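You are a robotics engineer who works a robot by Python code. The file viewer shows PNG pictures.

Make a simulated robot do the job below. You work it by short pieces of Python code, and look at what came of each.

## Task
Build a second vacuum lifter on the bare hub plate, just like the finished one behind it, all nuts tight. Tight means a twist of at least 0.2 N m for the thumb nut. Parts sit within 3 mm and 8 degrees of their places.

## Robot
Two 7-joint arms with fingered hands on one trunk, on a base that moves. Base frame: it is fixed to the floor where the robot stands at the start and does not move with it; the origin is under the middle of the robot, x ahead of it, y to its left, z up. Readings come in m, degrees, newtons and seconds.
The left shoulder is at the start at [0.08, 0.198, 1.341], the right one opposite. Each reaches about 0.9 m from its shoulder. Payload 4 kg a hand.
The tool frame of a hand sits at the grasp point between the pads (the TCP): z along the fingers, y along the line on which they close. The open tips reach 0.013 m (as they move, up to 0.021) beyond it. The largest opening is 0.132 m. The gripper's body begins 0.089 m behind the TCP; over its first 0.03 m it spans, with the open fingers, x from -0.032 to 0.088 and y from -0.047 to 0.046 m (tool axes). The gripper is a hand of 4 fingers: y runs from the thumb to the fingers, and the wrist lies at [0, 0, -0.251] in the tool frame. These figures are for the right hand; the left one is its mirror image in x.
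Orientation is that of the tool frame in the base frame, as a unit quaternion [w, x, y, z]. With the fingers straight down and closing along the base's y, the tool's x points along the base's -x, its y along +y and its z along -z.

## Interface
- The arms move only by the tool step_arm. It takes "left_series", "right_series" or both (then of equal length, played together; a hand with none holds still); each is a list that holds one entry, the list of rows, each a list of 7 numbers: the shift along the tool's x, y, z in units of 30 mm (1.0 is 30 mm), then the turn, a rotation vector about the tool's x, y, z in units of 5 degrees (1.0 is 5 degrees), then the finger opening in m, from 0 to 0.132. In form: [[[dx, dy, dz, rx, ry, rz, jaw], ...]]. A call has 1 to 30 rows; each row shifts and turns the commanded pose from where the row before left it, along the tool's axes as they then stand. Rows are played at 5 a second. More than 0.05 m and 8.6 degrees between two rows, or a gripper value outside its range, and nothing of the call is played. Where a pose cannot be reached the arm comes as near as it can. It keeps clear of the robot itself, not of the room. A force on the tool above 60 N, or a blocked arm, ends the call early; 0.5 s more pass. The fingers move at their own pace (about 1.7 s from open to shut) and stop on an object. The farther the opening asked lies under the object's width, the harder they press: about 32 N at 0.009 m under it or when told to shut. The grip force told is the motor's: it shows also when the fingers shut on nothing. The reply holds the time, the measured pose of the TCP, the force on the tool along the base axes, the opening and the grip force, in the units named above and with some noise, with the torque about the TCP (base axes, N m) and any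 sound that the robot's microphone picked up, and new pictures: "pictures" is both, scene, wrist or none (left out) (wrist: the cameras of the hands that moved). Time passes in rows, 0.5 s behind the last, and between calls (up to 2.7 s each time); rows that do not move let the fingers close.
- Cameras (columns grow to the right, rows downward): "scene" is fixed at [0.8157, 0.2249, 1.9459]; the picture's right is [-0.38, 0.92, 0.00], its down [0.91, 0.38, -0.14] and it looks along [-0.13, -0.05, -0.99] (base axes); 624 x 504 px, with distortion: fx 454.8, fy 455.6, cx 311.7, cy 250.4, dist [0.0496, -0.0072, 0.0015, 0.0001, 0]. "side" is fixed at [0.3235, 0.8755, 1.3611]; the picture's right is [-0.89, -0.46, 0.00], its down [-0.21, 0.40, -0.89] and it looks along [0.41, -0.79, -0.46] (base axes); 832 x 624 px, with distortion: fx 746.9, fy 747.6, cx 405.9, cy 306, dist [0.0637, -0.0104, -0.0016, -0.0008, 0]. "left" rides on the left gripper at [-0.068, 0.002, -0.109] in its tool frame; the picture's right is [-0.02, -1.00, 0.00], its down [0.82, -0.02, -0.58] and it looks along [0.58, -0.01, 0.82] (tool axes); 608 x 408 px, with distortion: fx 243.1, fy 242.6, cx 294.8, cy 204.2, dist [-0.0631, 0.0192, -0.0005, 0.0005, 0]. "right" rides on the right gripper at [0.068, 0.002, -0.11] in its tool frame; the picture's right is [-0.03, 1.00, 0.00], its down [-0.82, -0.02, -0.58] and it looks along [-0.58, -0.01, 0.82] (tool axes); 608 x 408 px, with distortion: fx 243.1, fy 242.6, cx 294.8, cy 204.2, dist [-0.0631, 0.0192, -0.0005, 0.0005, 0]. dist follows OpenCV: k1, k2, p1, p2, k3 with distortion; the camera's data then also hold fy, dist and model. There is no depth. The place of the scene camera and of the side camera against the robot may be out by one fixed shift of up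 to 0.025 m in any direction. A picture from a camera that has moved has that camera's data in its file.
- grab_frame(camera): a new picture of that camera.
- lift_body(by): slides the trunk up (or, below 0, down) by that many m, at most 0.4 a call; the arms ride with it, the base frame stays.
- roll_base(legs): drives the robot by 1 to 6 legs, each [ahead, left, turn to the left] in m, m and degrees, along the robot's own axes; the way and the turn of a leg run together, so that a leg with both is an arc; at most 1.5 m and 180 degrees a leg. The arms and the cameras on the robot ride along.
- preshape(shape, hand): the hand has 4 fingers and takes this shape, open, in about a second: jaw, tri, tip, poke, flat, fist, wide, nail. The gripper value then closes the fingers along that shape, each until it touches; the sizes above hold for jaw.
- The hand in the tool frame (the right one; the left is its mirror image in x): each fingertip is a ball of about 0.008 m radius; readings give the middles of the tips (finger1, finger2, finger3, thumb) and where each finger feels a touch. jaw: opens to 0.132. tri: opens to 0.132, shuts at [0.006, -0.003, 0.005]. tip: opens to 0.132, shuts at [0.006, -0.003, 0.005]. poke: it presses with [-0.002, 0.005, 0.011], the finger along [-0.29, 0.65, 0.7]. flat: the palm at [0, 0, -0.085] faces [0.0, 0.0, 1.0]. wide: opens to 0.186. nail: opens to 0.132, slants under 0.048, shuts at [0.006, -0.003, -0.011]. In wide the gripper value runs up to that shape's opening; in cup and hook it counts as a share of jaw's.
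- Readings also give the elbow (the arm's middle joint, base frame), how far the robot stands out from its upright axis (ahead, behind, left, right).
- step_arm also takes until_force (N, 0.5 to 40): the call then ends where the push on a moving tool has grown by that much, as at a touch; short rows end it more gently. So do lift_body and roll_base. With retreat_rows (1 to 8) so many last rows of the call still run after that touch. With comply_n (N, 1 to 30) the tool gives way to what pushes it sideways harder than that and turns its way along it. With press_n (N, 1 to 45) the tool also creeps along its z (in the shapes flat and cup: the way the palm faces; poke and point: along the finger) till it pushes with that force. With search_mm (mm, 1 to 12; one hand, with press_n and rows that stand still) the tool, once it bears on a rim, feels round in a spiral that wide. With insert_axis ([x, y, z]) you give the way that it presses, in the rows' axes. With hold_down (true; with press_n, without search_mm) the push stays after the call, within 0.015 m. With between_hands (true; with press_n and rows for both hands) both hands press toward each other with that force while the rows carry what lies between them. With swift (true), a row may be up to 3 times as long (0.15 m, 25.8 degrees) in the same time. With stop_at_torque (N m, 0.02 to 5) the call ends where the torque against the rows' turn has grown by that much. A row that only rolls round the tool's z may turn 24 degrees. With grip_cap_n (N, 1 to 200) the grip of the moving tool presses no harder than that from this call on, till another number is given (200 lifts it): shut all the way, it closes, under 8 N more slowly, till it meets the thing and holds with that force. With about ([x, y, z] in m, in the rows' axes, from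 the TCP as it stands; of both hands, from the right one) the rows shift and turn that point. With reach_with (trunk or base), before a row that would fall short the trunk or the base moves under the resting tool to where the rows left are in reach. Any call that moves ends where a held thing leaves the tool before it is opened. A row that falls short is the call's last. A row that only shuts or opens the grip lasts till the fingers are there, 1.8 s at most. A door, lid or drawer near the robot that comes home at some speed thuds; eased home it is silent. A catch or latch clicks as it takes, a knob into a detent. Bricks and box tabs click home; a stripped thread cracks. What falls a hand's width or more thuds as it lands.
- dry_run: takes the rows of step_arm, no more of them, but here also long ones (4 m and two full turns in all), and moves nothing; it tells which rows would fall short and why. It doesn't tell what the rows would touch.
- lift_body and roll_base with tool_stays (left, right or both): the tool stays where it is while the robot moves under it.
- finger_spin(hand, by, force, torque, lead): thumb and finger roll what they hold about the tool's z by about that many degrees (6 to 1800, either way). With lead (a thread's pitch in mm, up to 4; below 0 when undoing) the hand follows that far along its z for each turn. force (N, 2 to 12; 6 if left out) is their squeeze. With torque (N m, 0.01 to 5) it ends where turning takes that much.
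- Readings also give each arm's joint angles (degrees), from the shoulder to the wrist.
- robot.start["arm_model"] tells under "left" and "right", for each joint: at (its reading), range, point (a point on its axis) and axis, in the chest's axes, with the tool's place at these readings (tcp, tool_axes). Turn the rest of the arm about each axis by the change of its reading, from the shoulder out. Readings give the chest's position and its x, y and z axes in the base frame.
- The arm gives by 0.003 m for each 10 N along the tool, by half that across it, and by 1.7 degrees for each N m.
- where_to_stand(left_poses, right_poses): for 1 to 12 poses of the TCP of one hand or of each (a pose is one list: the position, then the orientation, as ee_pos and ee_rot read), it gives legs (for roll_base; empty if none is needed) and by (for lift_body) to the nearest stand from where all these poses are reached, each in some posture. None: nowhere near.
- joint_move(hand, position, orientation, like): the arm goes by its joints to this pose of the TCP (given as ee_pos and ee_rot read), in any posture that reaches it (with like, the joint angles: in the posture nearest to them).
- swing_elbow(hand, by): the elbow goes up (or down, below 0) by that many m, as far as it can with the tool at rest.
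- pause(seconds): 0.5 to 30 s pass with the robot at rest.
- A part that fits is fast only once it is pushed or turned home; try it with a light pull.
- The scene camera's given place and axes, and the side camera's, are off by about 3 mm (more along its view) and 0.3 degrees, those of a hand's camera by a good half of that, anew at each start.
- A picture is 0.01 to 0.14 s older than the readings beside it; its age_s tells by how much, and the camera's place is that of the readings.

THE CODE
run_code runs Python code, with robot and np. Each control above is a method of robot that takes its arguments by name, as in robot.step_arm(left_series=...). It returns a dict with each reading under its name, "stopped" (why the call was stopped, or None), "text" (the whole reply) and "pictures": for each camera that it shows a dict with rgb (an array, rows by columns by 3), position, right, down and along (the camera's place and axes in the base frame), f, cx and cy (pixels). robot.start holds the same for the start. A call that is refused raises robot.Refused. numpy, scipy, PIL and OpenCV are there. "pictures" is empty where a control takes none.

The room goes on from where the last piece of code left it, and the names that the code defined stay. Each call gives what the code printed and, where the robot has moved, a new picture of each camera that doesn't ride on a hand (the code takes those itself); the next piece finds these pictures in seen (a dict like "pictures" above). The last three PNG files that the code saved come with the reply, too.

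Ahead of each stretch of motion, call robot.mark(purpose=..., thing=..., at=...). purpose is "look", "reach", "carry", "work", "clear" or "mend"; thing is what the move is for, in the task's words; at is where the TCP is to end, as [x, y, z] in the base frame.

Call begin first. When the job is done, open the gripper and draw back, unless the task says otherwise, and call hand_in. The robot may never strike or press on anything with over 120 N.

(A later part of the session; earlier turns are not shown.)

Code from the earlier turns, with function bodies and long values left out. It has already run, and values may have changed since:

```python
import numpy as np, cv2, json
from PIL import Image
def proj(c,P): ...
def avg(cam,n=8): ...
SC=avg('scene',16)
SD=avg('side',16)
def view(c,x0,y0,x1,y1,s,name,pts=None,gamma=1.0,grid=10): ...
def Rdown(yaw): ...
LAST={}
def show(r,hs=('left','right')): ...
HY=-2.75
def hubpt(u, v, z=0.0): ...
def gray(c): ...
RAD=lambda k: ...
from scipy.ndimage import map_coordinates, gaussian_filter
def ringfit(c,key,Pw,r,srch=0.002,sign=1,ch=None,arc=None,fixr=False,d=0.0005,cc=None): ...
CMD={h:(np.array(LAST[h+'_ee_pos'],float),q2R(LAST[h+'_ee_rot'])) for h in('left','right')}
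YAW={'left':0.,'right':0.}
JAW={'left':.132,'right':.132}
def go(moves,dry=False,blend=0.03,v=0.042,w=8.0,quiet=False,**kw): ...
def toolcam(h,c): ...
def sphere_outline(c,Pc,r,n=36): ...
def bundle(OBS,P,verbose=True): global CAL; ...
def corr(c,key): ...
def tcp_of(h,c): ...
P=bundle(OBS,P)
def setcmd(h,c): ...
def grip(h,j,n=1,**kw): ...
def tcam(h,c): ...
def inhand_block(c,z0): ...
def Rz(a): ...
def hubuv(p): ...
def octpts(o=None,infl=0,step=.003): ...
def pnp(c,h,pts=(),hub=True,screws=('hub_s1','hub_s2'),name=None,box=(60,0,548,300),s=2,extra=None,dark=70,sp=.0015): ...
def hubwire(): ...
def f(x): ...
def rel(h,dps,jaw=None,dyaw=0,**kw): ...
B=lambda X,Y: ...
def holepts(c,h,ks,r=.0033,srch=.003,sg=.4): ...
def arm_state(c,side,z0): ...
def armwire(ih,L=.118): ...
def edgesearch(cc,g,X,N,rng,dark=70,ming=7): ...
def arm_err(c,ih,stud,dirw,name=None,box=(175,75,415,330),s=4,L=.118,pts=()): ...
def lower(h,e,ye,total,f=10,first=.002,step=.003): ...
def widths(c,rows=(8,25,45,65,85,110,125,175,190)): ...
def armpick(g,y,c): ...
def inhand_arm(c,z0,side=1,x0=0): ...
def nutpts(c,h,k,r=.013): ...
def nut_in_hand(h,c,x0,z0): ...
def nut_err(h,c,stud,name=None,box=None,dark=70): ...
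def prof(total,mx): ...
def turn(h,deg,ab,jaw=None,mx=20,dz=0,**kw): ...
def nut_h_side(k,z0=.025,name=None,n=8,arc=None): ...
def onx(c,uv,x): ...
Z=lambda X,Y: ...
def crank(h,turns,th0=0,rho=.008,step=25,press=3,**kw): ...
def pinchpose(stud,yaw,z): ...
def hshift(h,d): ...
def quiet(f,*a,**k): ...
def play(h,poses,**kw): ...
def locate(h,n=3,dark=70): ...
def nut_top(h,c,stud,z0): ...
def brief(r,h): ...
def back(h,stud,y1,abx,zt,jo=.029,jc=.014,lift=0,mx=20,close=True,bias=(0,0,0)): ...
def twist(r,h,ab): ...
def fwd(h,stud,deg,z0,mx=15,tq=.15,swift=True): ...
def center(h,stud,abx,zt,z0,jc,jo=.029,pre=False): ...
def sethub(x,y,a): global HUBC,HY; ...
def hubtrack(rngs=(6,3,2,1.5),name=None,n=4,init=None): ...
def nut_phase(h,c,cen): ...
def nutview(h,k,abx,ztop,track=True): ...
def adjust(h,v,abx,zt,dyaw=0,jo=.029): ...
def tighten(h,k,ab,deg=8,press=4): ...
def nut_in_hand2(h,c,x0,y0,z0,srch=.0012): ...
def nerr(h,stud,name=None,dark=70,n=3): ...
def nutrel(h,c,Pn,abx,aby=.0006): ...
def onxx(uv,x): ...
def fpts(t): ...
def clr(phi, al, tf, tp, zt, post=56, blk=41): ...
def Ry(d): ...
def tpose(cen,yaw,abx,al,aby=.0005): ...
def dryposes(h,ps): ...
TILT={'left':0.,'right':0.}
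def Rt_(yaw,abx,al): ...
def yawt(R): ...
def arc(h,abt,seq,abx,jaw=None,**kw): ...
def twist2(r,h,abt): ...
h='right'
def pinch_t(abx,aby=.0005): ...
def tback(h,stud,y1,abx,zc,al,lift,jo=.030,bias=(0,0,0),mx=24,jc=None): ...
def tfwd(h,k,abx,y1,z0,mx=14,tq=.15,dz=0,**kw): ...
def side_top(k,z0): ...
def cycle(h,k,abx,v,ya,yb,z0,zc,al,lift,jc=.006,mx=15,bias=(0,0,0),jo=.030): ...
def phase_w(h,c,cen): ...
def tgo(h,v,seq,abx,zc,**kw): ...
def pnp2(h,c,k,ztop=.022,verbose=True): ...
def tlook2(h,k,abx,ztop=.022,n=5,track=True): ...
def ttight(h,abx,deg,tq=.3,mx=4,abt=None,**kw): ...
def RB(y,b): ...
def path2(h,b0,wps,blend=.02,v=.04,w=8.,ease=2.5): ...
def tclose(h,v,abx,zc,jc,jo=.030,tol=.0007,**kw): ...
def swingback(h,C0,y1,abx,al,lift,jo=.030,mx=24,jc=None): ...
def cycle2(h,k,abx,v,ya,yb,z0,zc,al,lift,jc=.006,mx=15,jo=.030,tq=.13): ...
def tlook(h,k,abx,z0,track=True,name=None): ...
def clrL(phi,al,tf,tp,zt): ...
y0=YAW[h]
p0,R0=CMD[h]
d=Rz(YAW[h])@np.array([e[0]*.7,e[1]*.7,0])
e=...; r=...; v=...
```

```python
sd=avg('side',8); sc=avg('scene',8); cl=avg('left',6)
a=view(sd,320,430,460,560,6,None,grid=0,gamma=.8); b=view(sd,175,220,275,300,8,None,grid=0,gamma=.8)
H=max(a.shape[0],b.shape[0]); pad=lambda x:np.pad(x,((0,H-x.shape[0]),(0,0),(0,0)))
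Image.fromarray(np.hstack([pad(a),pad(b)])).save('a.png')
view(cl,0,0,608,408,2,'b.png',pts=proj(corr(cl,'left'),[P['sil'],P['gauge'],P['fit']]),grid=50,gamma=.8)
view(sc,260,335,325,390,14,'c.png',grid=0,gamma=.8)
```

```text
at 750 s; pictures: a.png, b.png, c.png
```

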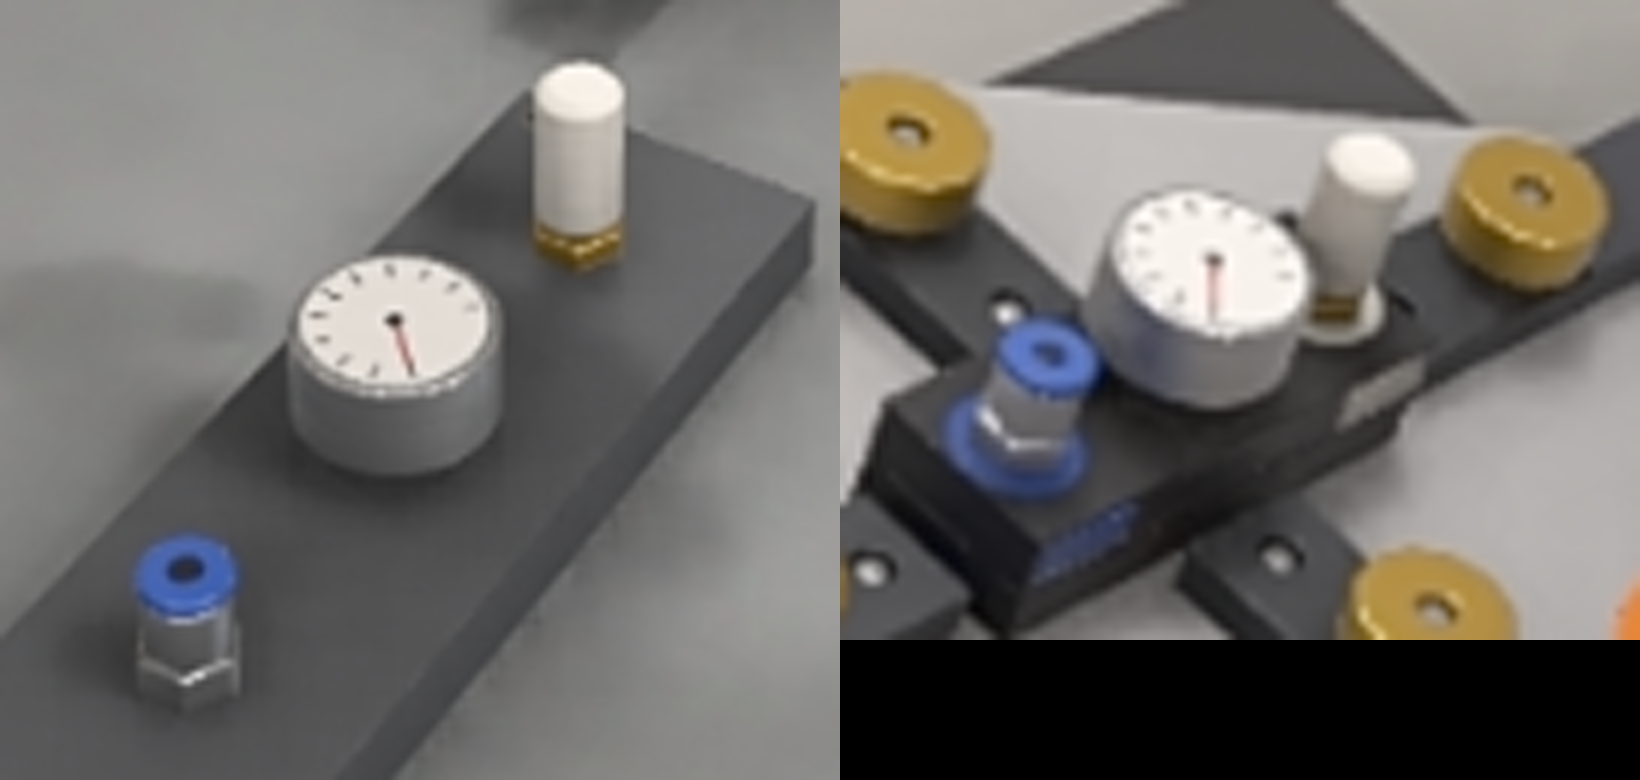

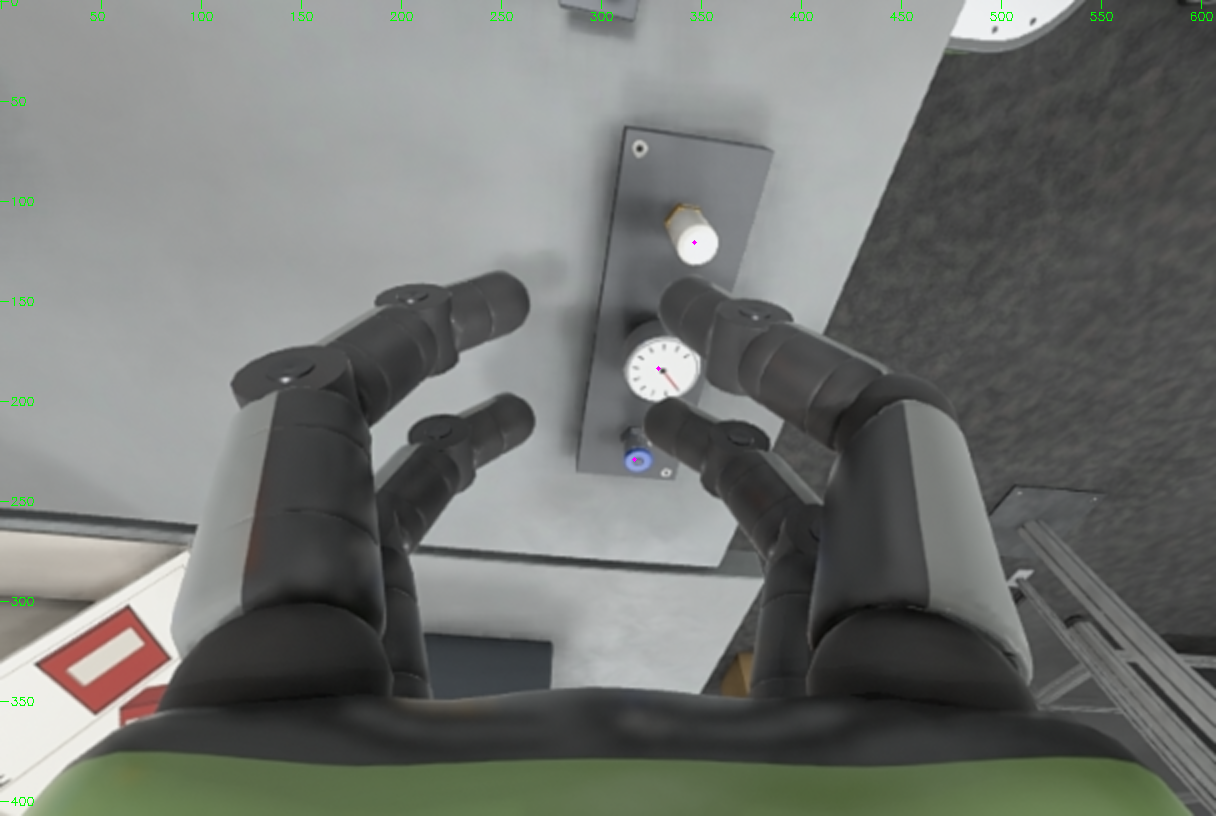

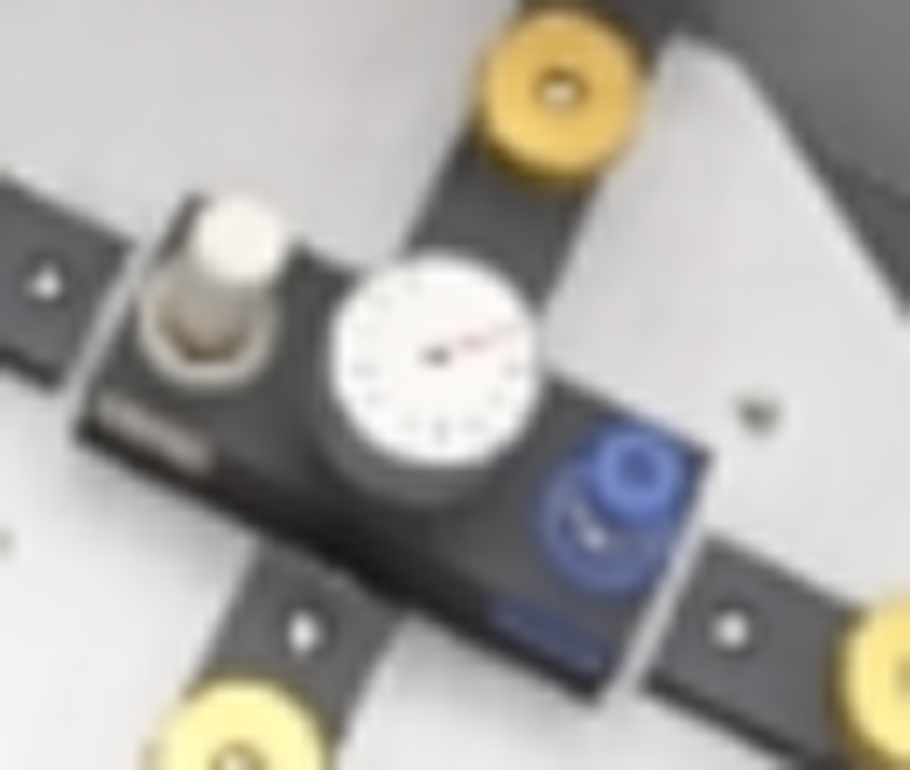

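```python
a=view(sd,80,265,150,350,9,None,grid=0,gamma=.7); b=view(sd,255,275,325,360,9,None,grid=0,gamma=.7)
Image.fromarray(np.hstack([a,b])).save('a.png')
view(sd,530,215,670,300,9,'b.png',grid=0,gamma=.7)
view(sc,95,80,225,185,9,'c.png',grid=0,gamma=.7)
```

```text
at 750 s; pictures: a.png, b.png, c.png
```

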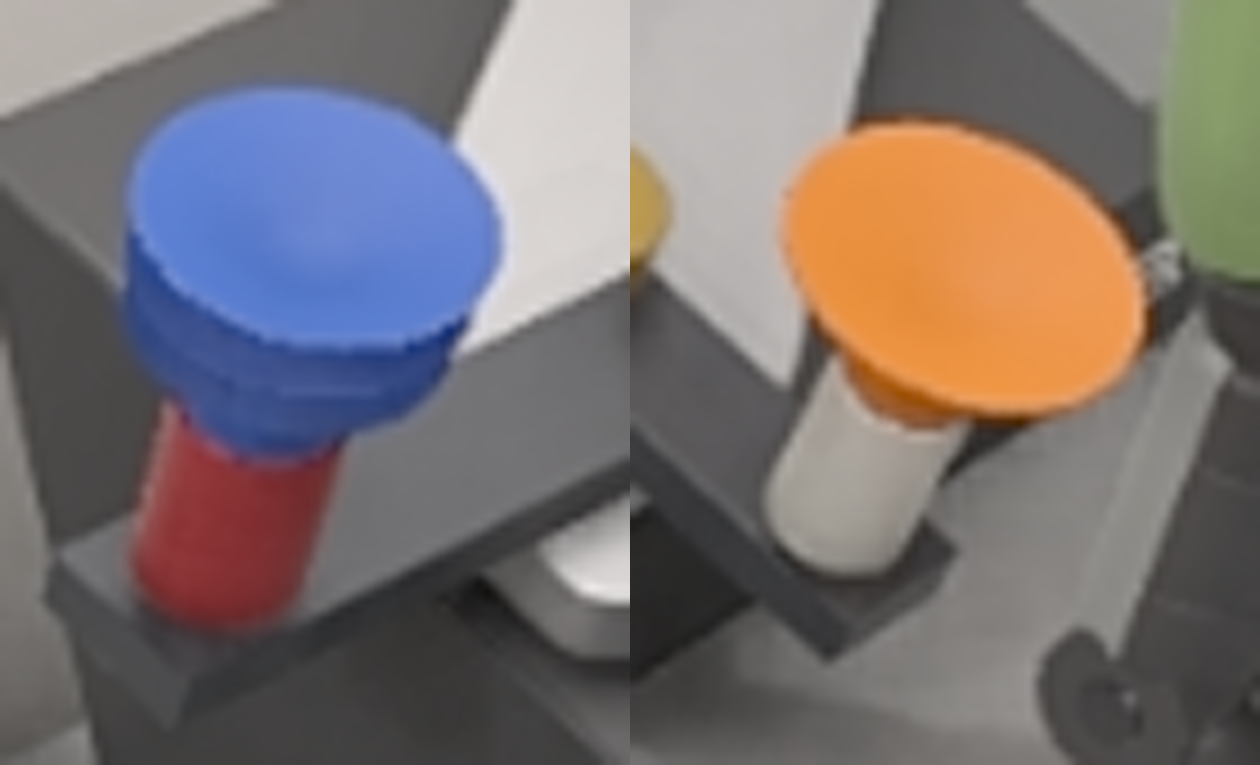

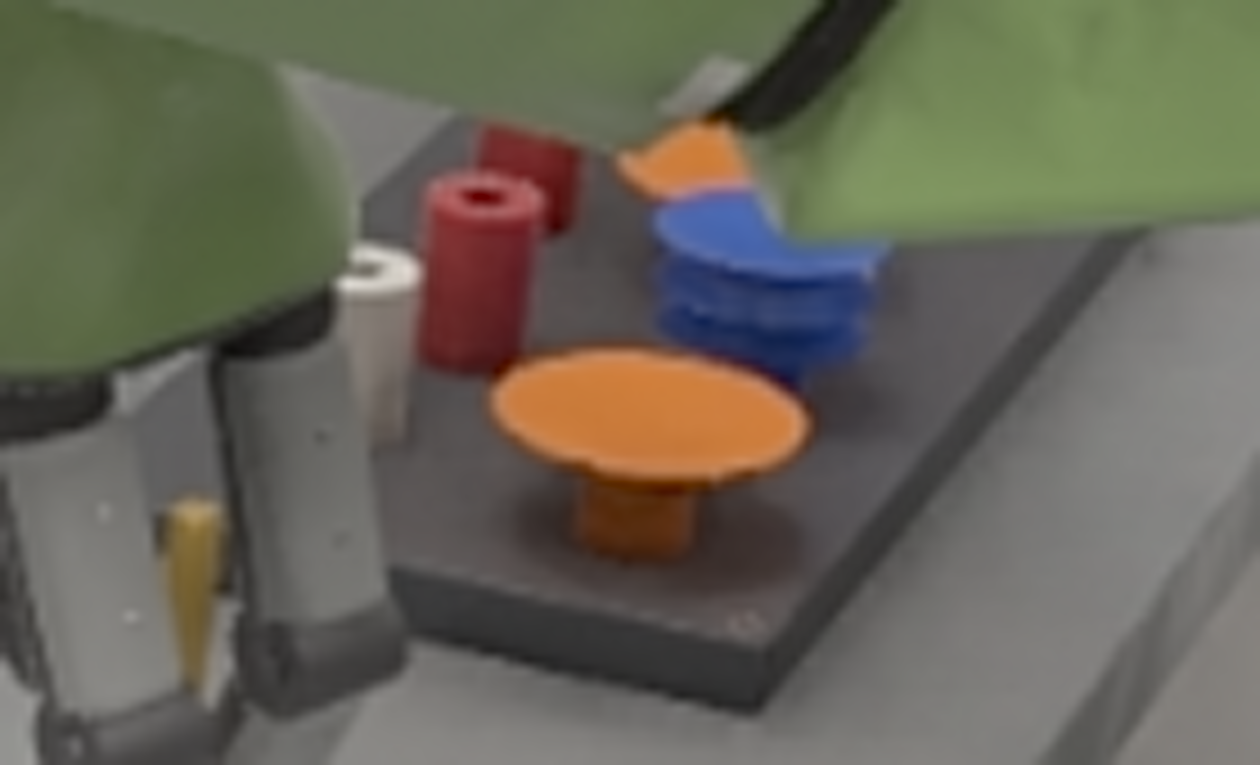

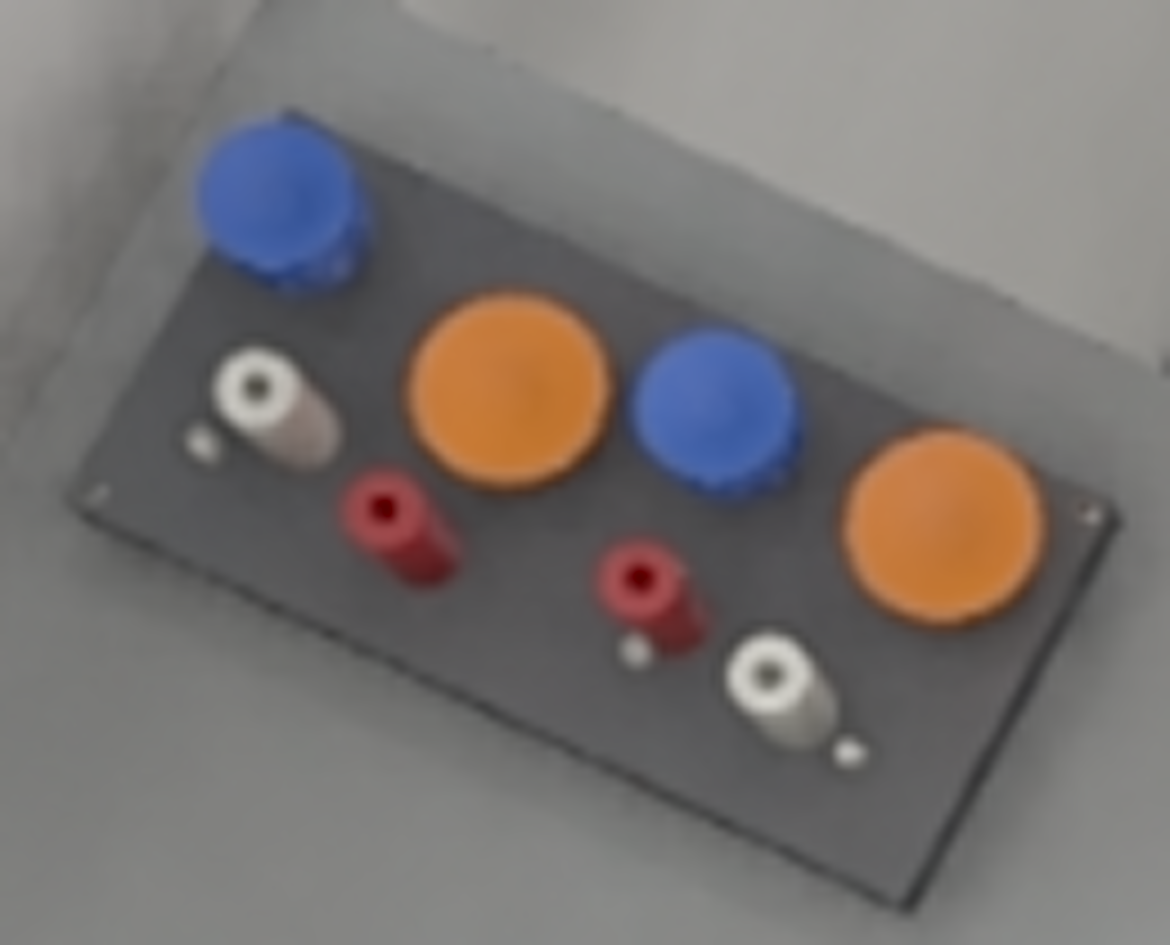

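```python
POST={'N':(0,-.114),'F':(0,.114),'R':(-.164,0),'L':(.164,0)}
pp={k:hubpt(*POST[k]) for k in POST}; print(pp)
def T(P_,yaw,abx,z): q=np.array([P_[0],P_[1],z])-Rz(yaw)@np.array([abx,0,0]); return (q,Rdown(yaw))
up=(CMD[h][0]+[0,0,.07],Rdown(54))
for k,y,pk,y2 in (('w1',30,'F',30),('r1',0,'R',0),('r2',12,'L',12),('w2',0,'N',70)):
    print(k,dryposes(h,[up,T(P[k],y,-.0183,.96),T(P[k],y,-.0183,.90),T(P[k],y,-.0183,.98),T(pp[pk],y2,-.0183,.98),T(pp[pk],y2,-.0183,.91)]))
for k,y,pk,y2 in (('o1',86,'F',82),('b1',86,'R',82),('o2',86,'N',82),('b2',86,'L',82)):
    print(k,dryposes(h,[up,T(P[k],y,0,.96),T(P[k],y,0,.89),T(P[k],y,0,.98),T(pp[pk],y2,0,.98),T(pp[pk],y2,0,.93)]))
for k,abx,pk in (('gauge',0,'B_m'),('sil',-.0183,'B_w'),('fit',.0183,'B_b')):
    print(k,dryposes('left',[T(P[k],-93,abx,.94),T(P[k],-93,abx,.888),T(P[k],-93,abx,.95)]))
print(LAST['chest position'],LAST['left_joint angles'],LAST['right_joint angles'])
```

```text
{'N': array([0.4804, 0.1333, 0.8743]), 'F': array([0.7062, 0.1021, 0.8743]), 'R': array([ 0.5709, -0.0448,  0.8743]), 'L': array([0.6157, 0.2802, 0.8743])}
w1 every row is in reach
r1 every row is in reach
r2 right hand would fall short: row 6 (row 6: the arm would meet the other arm; short by 0.042 m and 0.0 degrees; the last pose is in reach with the trunk moved by -0.05 m; with reach_with the robot looks for a place from which the rows are in reach)
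w2 every row is in reach
o1 every row is in reach
b1 every row is in reach
o2 every row is in reach
b2 right hand would fall short: row 6 (row 6: the arm would meet the other arm; short by 0.021 m and 0.0 degrees; another posture of the arm reaches the last pose; with reach_with the robot looks for a place from which the rows are in reach)
gauge every row is in reach
sil every row is in reach
fit every row is in reach
[0.1662, 0.0193, 1.4064] [23.5, -20.9, 73.2, 52.3, 47.7, -131.9, 26.7] [-33.1, -1.8, 31.7, 74.1, 118.8, 145.5, 9.4]
at 752 s; pictures: scene, side
```

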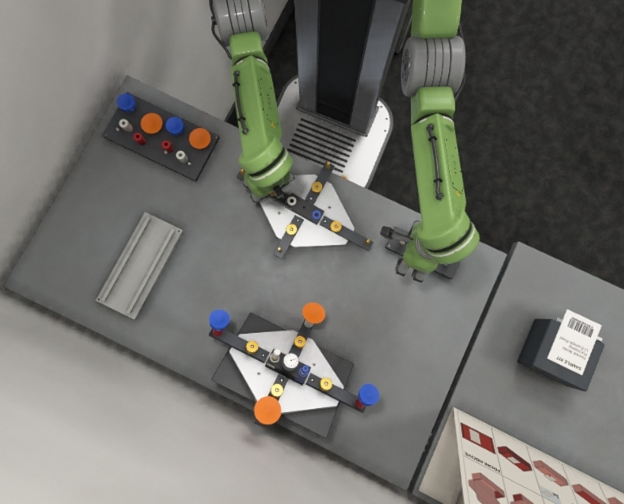

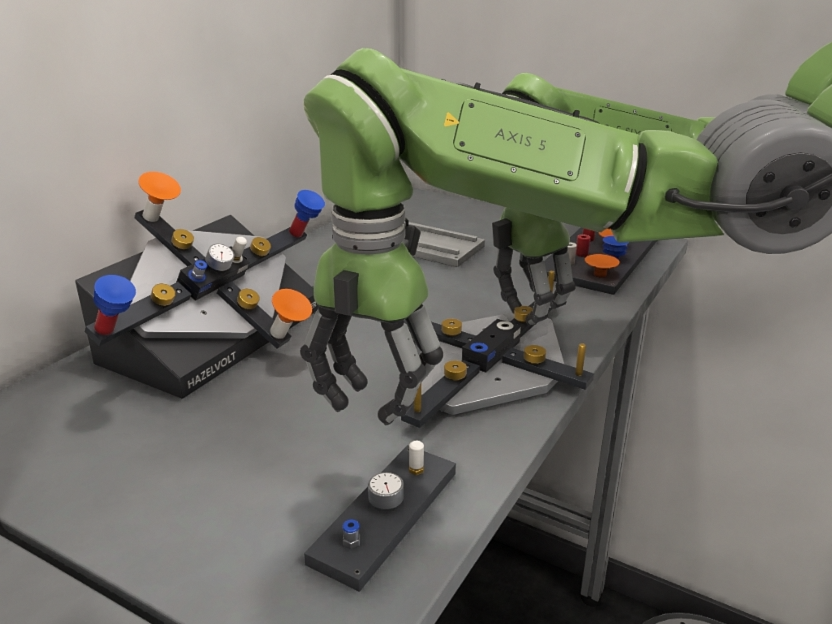

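```python
mu=P['m_nL']-P['m_nR']; mu/=np.linalg.norm(mu); mv=P['m_nF']-P['m_nN']; mv-=mu*(mu@mv); mv/=np.linalg.norm(mv); mn=np.cross(mv,mu); print(mu,mv,mn)
def needle(c,cc,cen,ev,eu,name=None):
    im=c['rgbf']; red=im[...,0]-(im[...,1]+im[...,2])/2; g=gray(c)
    def pt(a,r,cen): return cen+r[...,None]*(np.cos(a)[...,None]*ev+np.sin(a)[...,None]*eu)
    # centre on the dark hub
    gr=np.arange(-.003,.0031,.0001); A,B=np.meshgrid(gr,gr); X=cen+A[...,None]*ev+B[...,None]*eu; uv=proj(cc,X.reshape(-1,3))
    G=gaussian_filter(map_coordinates(g,[uv[:,1],uv[:,0]],order=3).reshape(A.shape),5); i=np.unravel_index(G.argmin(),G.shape); cen=X[i]
    a=np.radians(np.arange(0,360,.5)); r=np.arange(.004,.0115,.0005); Aa,Rr=np.meshgrid(a,r); uv=proj(cc,pt(Aa,Rr,cen).reshape(-1,3))
    V=map_coordinates(red,[uv[:,1],uv[:,0]],order=3).reshape(Aa.shape).mean(0); V=np.clip(V-(np.median(V)+.5*(V.max()-np.median(V))),0,None)
    return np.degrees(np.arctan2((V*np.sin(a)).sum(),(V*np.cos(a)).sum())),cen
ex=np.array([1.,0,0]); ey=np.array([0,1.,0])
print('model side',needle(sd,corr(SD,'side'),P['m_g'],mv,mu)); print('model scene',needle(sc,corr(SC,'scene'),P['m_g'],mv,mu))
print('tray side',needle(sd,corr(SD,'side'),P['gauge'],ex,ey)); print('tray left',needle(cl,corr(cl,'left'),P['gauge'],ex,ey)); print(HY)
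for k in ('m_g','m_sil','m_fit','m_bL','m_bR','m_oN','m_oF'):
    d=P[k]-(P['m_nL']+P['m_nR'])/2; print(k,np.round(np.array([d@mu,d@mv,d@mn+.023])*1000,1))
```

```text
[ 0.0594  0.9982 -0.0005] [ 0.8633 -0.0512  0.5021] [-0.5011  0.0302  0.8648]
model side (np.float64(134.18015581152176), array([0.9124, 0.2234, 0.9848]))
model scene (np.float64(138.91370848335217), array([0.9124, 0.2239, 0.9847]))
tray side (np.float64(131.3515761256384), array([0.5785, 0.4139, 0.8982]))
tray left (np.float64(131.16606453708118), array([0.5763, 0.4152, 0.8982]))
-7.862739618467302
m_g [-0.2  0.1 47.3]
m_sil [-33.2   0.7  52.5]
m_fit [33.   0.1 42.9]
m_bL [164.5   0.6  71.8]
m_bR [-165.4    0.5   72.5]
m_oN [  -0.1 -113.2   62. ]
m_oF [ -0.  113.5  61.4]
at 752 s; pictures: none, as the robot has not moved
```

```python
h='right'
robot.mark(purpose='clear',thing='thumb nut on the right arm',at=[float(x) for x in CMD[h][0]+[0,0,.06]])
r=robot.step_arm(right_series=[[[0,0,0,0,0,0,.030]]]); JAW[h]=.030; LAST.update({k:v for k,v in r.items() if k!='pictures'})
CMD[h]=(np.array(r[h+'_ee_pos']),Rt_(YAW[h],.0183,8)); CMD['left']=(np.array(r['left_ee_pos']),Rdown(YAW['left']))
tw1=T(P['w1'],30,-.0183,.93)[0]; tg=np.array([.5775,.4148,.925])
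M={'right':[(CMD[h][0]+[0,0,.062],YAW[h]-3,.030),(np.r_[tw1[:2],.957],30,.030),(tw1,30,.030)],'left':[(np.r_[tg[:2],.95],-91,.038),(tg,-91,.038)]}
robot.mark(purpose='reach',thing='gauge (left hand) and white spacer (right hand)',at=[float(x) for x in tg])
r=go(M,blend=.025); TILT['right']=0.
cr=avg('right',5); cl=avg('left',5)
view(cr,100,0,520,330,2.4,'a.png',pts=proj(corr(cr,'right'),[P[k] for k in('w1','r1','r2','o1','b1')]),grid=50,gamma=.8)
view(cl,100,0,520,330,2.4,'b.png',pts=proj(corr(cl,'left'),[P['sil'],P['gauge'],P['fit']]),grid=50,gamma=.8)
```

```text
t 755.6 stopped None
  right [ 0.6036 -0.1889  0.9315] yaw 29.80 tilt [-0.06  0.22] F [0.4, 0.6, 0.6] T [0.0, -0.01, 0.02] op 0.03 gf 0.0 q [2.1, -17.2, 43.5, 81.5, 128.1, 137.6, 5.9]
  left [0.5776 0.415  0.9273] yaw -90.89 tilt [-0.32  0.49] F [-0.2, -0.1, 0.6] T [0.01, -0.04, 0.01] op 0.0385 gf 0.0 q [30.4, -19.6, 60.2, 60.2, 43.7, -125.8, 12.9]
  >> left joints allow a turn about the tool's z of: [200.0, -170.0] | right joints allow a turn about the tool's z of: [180.0, -190.0] | stops so far: 1
  err mm [-2.  -1.9  1.5] rows 10
  err mm [0.1 0.2 2.3] rows 10
at 756 s; pictures: scene, side, a.png, b.png
```

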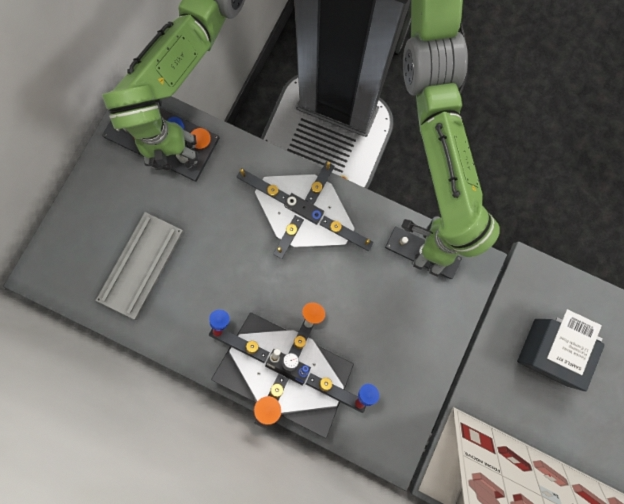

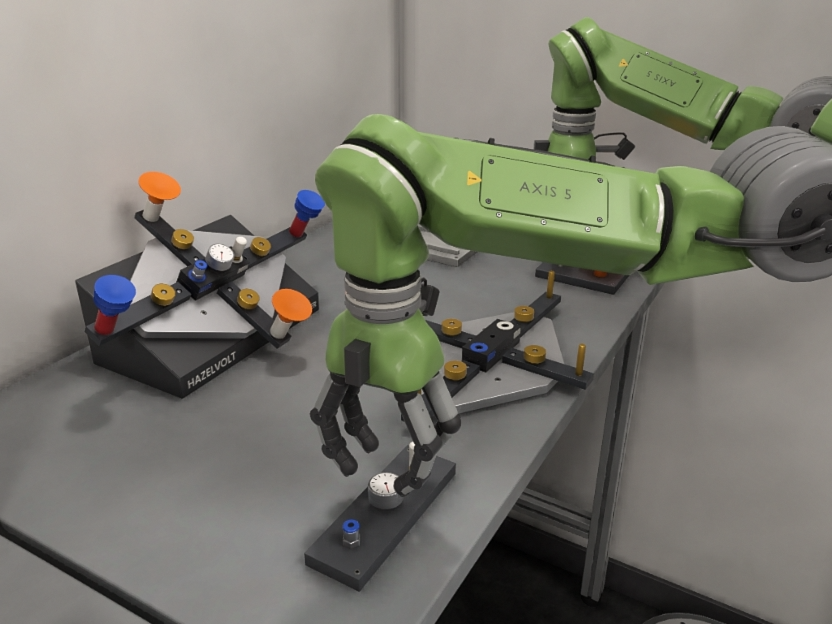

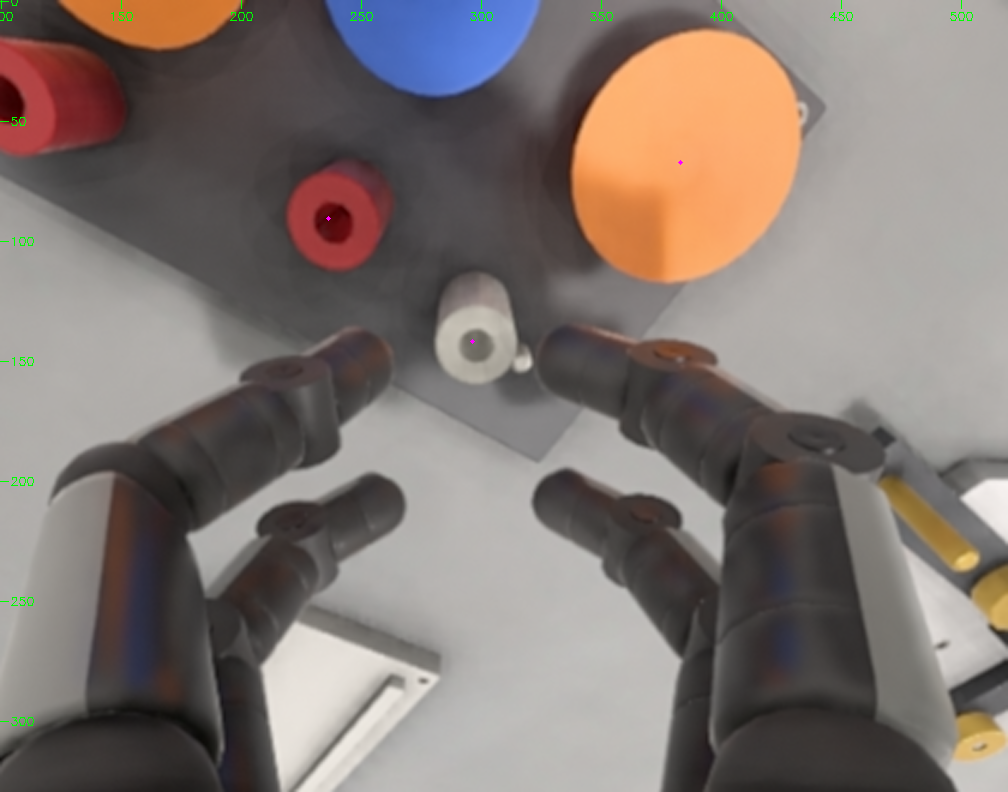

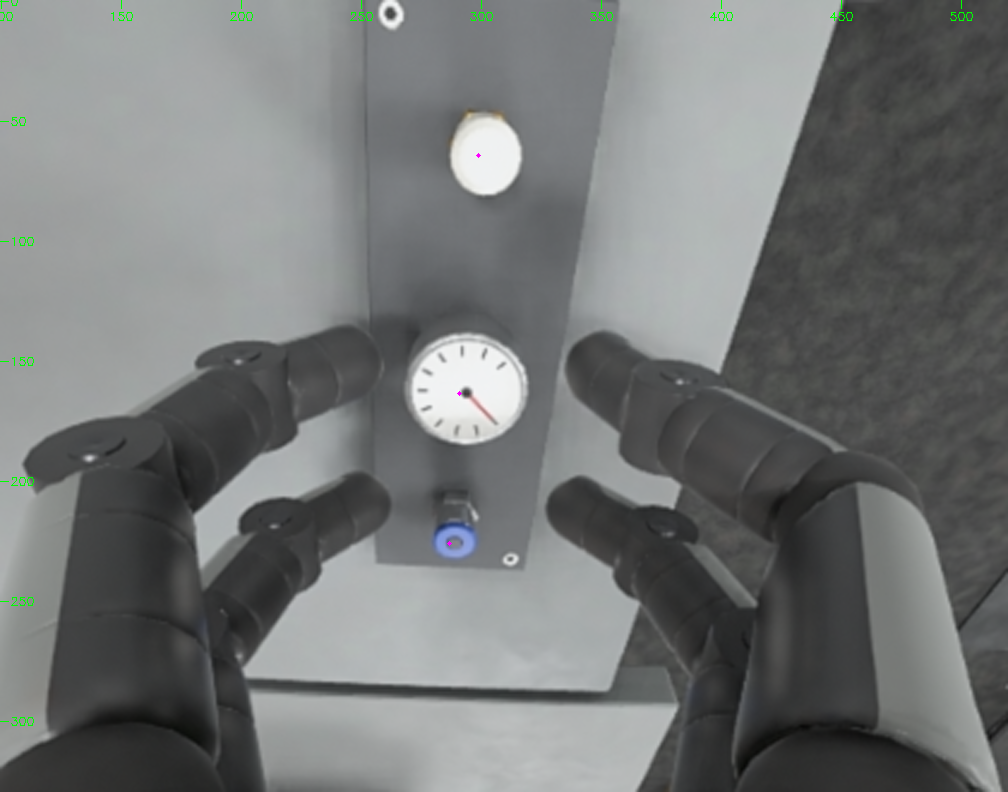

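```python
def ringrel(h,c,Pn,rr,abx,aby=.0005,sign=1,ch=None,srch=.004):
    Pc,r_,q=ringfit(c,h,Pn,rr,srch,sign=sign,**({'ch':ch} if ch else {})); p,Rt=tcp_of(h,c); d=Pc-(p+Rt@Rdown(0).T@np.array([abx,aby,0]))
    print(h,'at',np.round(Pc,4),'from pinch mm',np.round(d*1000,2),'hand',np.round((Rz(YAW[h]).T@d)[:2]*1000,1),'r %.2f q %.1f'%(r_*1000,q)); return d
def rel2(D,jaws=None,**kw):
    """D: {hand:[shifts]} of equal length"""
    S={}; end={}
    for h_,dps in D.items():
        p,R=CMD[h_]; js=(jaws or {}).get(h_,JAW[h_]); js=js if hasattr(js,'__len__') else [js]*len(dps)
        S[h_+'_series']=[[[float(x) for x in np.r_[R.T@np.array(d,float)/.03,0,0,0,j]] for d,j in zip(dps,js)]]; end[h_]=(p+np.sum(dps,0),R,js[-1])
    r=robot.step_arm(**S,**kw)
    for h_,(p,R,j) in end.items(): CMD[h_]=(np.array(r[h_+'_ee_pos'],float) if r['stopped'] else p,R); JAW[h_]=j
    show(r,list(D)); return r
def down(d,dz,f=.85,n=4):
    w=np.array({3:[.3,.45,.25],4:[.2,.33,.32,.15],5:[.13,.26,.26,.25,.1]}[n]); l=np.r_[.5,.5,np.zeros(n-2)]
    return [[d[0]*f*a,d[1]*f*a,dz*b] for a,b in zip(l,w)]
dl=ringrel('left',cl,P['gauge'],.0013,0,0); ringrel('left',cl,P['gauge'],.0163,0,0,sign=-1)
dr=ringrel('right',cr,P['w1'],.0041,-.0183); ringrel('right',cr,P['w1'],.0095,-.0183,sign=-1); ringrel('right',cr,P['r1'],.0041,-.0183,ch=(1,0,0))
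r=rel2({'left':down(dl,dl[2]-.0015),'right':down(dr,dr[2]-.002)},{'left':.036,'right':.028})
cr=avg('right',4); cl=avg('left',4)
dl=ringrel('left',cl,P['gauge'],.0013,0,0); ringrel('left',cl,P['gauge'],.0163,0,0,sign=-1)
dr=ringrel('right',cr,P['w1'],.0041,-.0183); ringrel('right',cr,P['w1'],.0095,-.0183,sign=-1)
Image.fromarray(np.hstack([view(cl,190,90,400,260,3.5,None,grid=50,gamma=.8),view(cr,190,90,400,260,3.5,None,grid=50,gamma=.8)])).save('a.png')
```

```text
left at [0.5764 0.4141 0.8982] from pinch mm [  0.8   -0.42 -28.3 ] hand [0.4 0.8] r 1.39 q 9.8
left at [0.5765 0.4137 0.8982] from pinch mm [  0.81  -0.73 -28.3 ] hand [0.7 0.8] r 15.71 q 7.2
right at [ 0.5902 -0.1947  0.9041] from pinch mm [  2.68   4.16 -27.26] hand [4.4 2.3] r 4.26 q 5.4
right at [ 0.5902 -0.1948  0.9041] from pinch mm [  2.61   4.08 -27.26] hand [4.3 2.2] r 10.01 q 5.0
right at [ 0.5799 -0.2361  0.9043] from pinch mm [ -7.6  -37.23 -27.04] hand [-25.2 -28.4] r 4.27 q 5.4
t 757.3 stopped None
  left [0.5776 0.4163 0.8973] yaw -90.89 tilt [-0.32  0.49] F [-0.8, 0.1, -0.9] T [0.0, 0.0, 0.01] op 0.0372 gf 0.1 q [30.5, -17.9, 56.1, 59.8, 41.0, -121.2, 10.1]
  right [ 0.6062 -0.1846  0.9011] yaw 29.80 tilt [-0.06  0.22] F [0.4, -0.6, -0.1] T [0.01, -0.01, 0.01] op 0.0283 gf 0.0 q [1.2, -14.7, 38.1, 81.5, 131.7, 132.3, 10.5]
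  >> left joints allow a turn about the tool's z of: [190.0, -170.0] | right joints allow a turn about the tool's z of: [170.0, -190.0] | stops so far: 1
left at [0.5773 0.415  0.8982] from pinch mm [0.99 0.15 1.59] hand [-0.2  1. ] r 1.35 q 9.8
left at [0.5772 0.4145 0.8982] from pinch mm [ 0.89 -0.32  1.59] hand [0.3 0.9] r 15.63 q 8.2
right at [ 0.5906 -0.1954  0.9041] from pinch mm [-0.12 -1.18  1.75] hand [-0.7 -1. ] r 4.28 q 5.8
right at [ 0.5907 -0.1954  0.9041] from pinch mm [-0.08 -1.23  1.75] hand [-0.7 -1. ] r 10.08 q 6.6
at 757 s; pictures: scene, side, a.png
```

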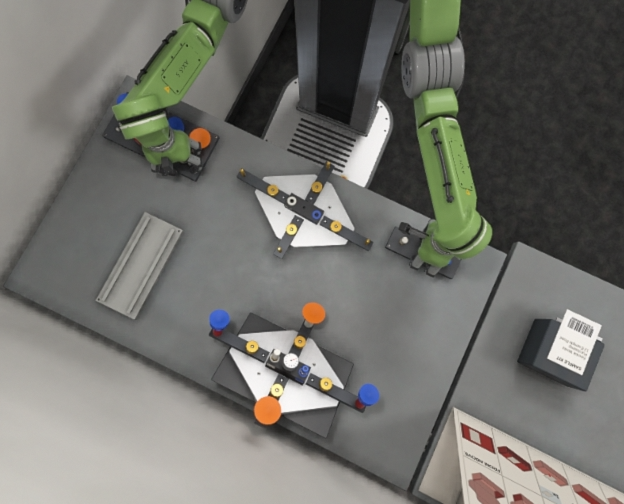

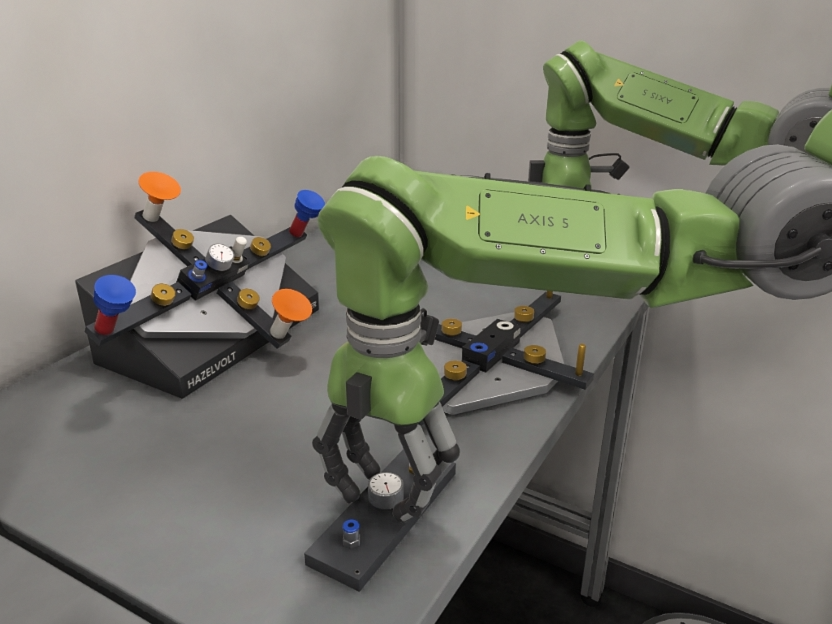

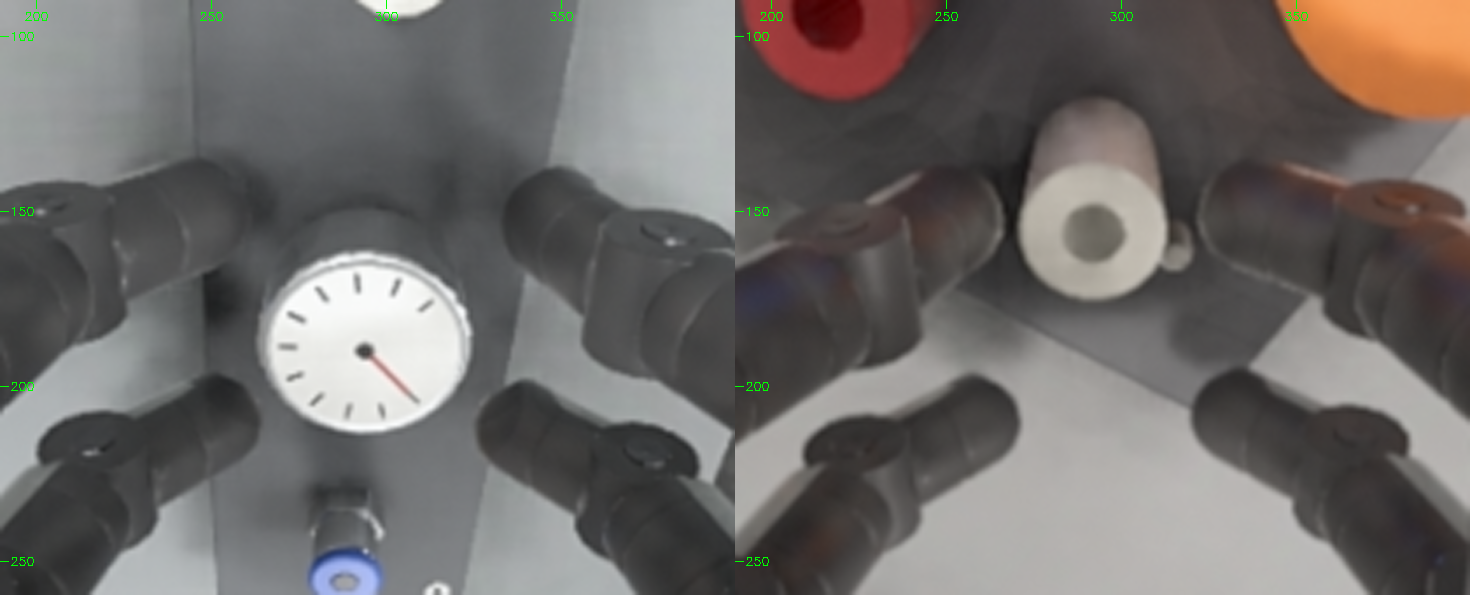

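```python
dl_=Rz(YAW['left'])@np.array([0,.0006,0]); dr_=np.array([dr[0],dr[1],0])*.6
r=rel2({'left':[dl_,[0,0,0],[0,0,0]],'right':[dr_,[0,0,0],[0,0,0]]},{'left':[.036,.036,0],'right':[.028,.028,0]},grip_cap_n=12)
print(r['left_fingertips'],r['right_fingertips'])
cr=avg('right',4); cl=avg('left',4)
dl=ringrel('left',cl,P['gauge'],.0013,0,0); ringrel('left',cl,P['gauge'],.0158,0,0,sign=-1)
dr=ringrel('right',cr,P['w1'],.0042,-.0183); ringrel('right',cr,P['w1'],.01,-.0183,sign=-1)
Image.fromarray(np.hstack([view(cl,190,90,400,260,3.5,None,grid=50,gamma=.8),view(cr,190,90,400,260,3.5,None,grid=50,gamma=.8)])).save('a.png')
```

```text
t 759.2 stopped None
  left [0.5796 0.4161 0.897 ] yaw -90.89 tilt [-0.32  0.49] F [0.8, -0.2, 0.4] T [0.0, 0.04, 0.0] op 0.0057 gf 8.5 q [30.3, -17.7, 56.1, 59.6, 41.0, -121.2, 10.2]
  right [ 0.6063 -0.1858  0.9008] yaw 29.80 tilt [-0.06  0.22] F [0.5, 0.5, 0.6] T [-0.03, 0.02, 0.02] op 0.01 gf 11.9 q [1.4, -14.6, 38.0, 81.3, 131.8, 132.2, 10.4]
  >> left_mean force: [-0.05, -0.09, 0.0] | left_touch: [[-0.0141, 0.0093, 0.0053], [0.0126, 0.0082, 0.0056], [0.0146, -0.0071, 0.0047], [-0.0155, -0.0072, 0.0046]] | right_mean force: [0.21, 0.07, 0.2] | right_touch: [[0.0166, 0.0125, 0.0056], -, -, [0.019, -0.0074, 0.005]] | left joints allow a turn about the tool's z of: [190.0, -170.0] | right joints allow a turn about the tool's z of: [170.0, -190.0] | stops so far: 1
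[[-0.0175, 0.0119, 0.0052], [0.0178, 0.0108, 0.0045], [0.0184, -0.0098, 0.0048], [-0.0194, -0.0114, 0.0052]] [[0.0189, 0.0182, 0.0055], [-0.0182, 0.0059, 0.0039], [-0.018, -0.0061, 0.0037], [0.0173, -0.013, 0.0047]]
left at [0.5774 0.4143 0.8982] from pinch mm [0.19 0.14 1.67] hand [-0.1  0.2] r 1.33 q 9.7
left at [0.5774 0.4138 0.8982] from pinch mm [ 0.16 -0.31  1.67] hand [0.3 0.2] r 15.53 q 8.5
right at [ 0.5882 -0.1926  0.9041] from pinch mm [-2.35  0.94  3.95] hand [-1.6  2. ] r 4.22 q 5.9
right at [ 0.5882 -0.1927  0.9041] from pinch mm [-2.33  0.92  3.95] hand [-1.6  2. ] r 9.92 q 6.1
at 759 s; pictures: scene, side, a.png
```

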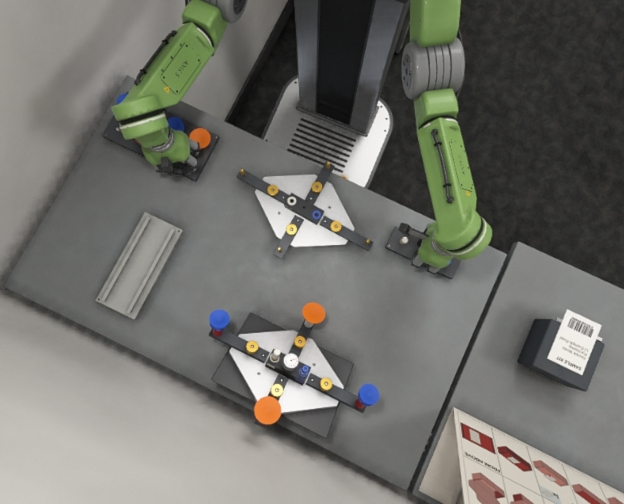

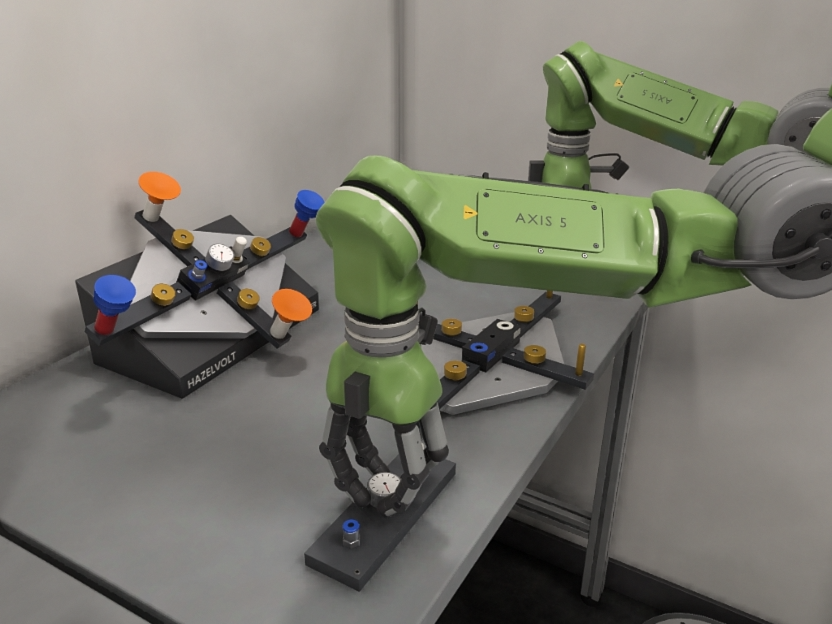

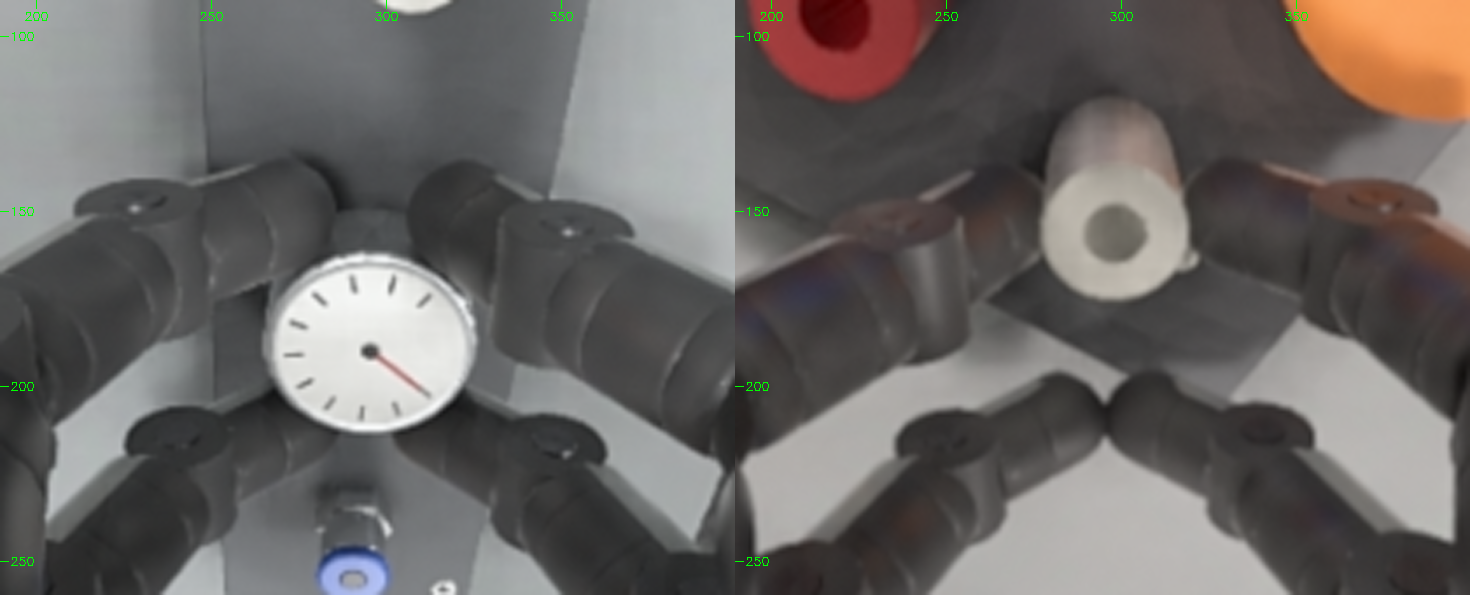

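```python
robot.mark(purpose='carry',thing='gauge',at=[float(P['B_m'][0]),float(P['B_m'][1]),.92])
z=[[0,0,.004],[0,0,.008],[0,0,.012],[0,0,.016],[0,0,.014],[0,0,.006]]
r=rel2({'left':z,'right':z})
cr=avg('right',4); cl=avg('left',4); sd=avg('side',6)
Image.fromarray(np.hstack([view(cl,190,90,400,260,3.5,None,grid=50,gamma=.8),view(cr,190,90,400,260,3.5,None,grid=50,gamma=.8)])).save('a.png')
view(sd,320,390,460,540,6,'b.png',grid=10,gamma=.7)
```

```text
t 760.9 stopped None
  left [0.5789 0.4147 0.9557] yaw -90.89 tilt [-0.32  0.49] F [-0.7, 0.0, -0.3] T [0.02, -0.05, 0.01] op 0.0061 gf 7.8 q [30.2, -21.4, 67.0, 59.4, 48.3, -132.8, 17.6]
  right [ 0.6068 -0.1854  0.9602] yaw 29.80 tilt [0.08 0.14] F [-0.5, 0.7, -0.7] T [0.01, 0.03, -0.02] op 0.0094 gf 12.1 q [1.3, -18.7, 50.7, 80.4, 120.7, 147.2, -0.6]
  >> left_touch: [[-0.0136, 0.0098, 0.006], [0.0135, 0.0083, 0.005], [0.0134, -0.0064, 0.0037], [-0.014, -0.0084, 0.0053]] | right_touch: [[0.0185, 0.0119, 0.0049], -, -, [0.0186, -0.0072, 0.0052]] | left joints allow a turn about the tool's z of: [210.0, -160.0] | right joints allow a turn about the tool's z of: [180.0, -190.0] | stops so far: 1
at 761 s; pictures: scene, side, a.png, b.png
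```

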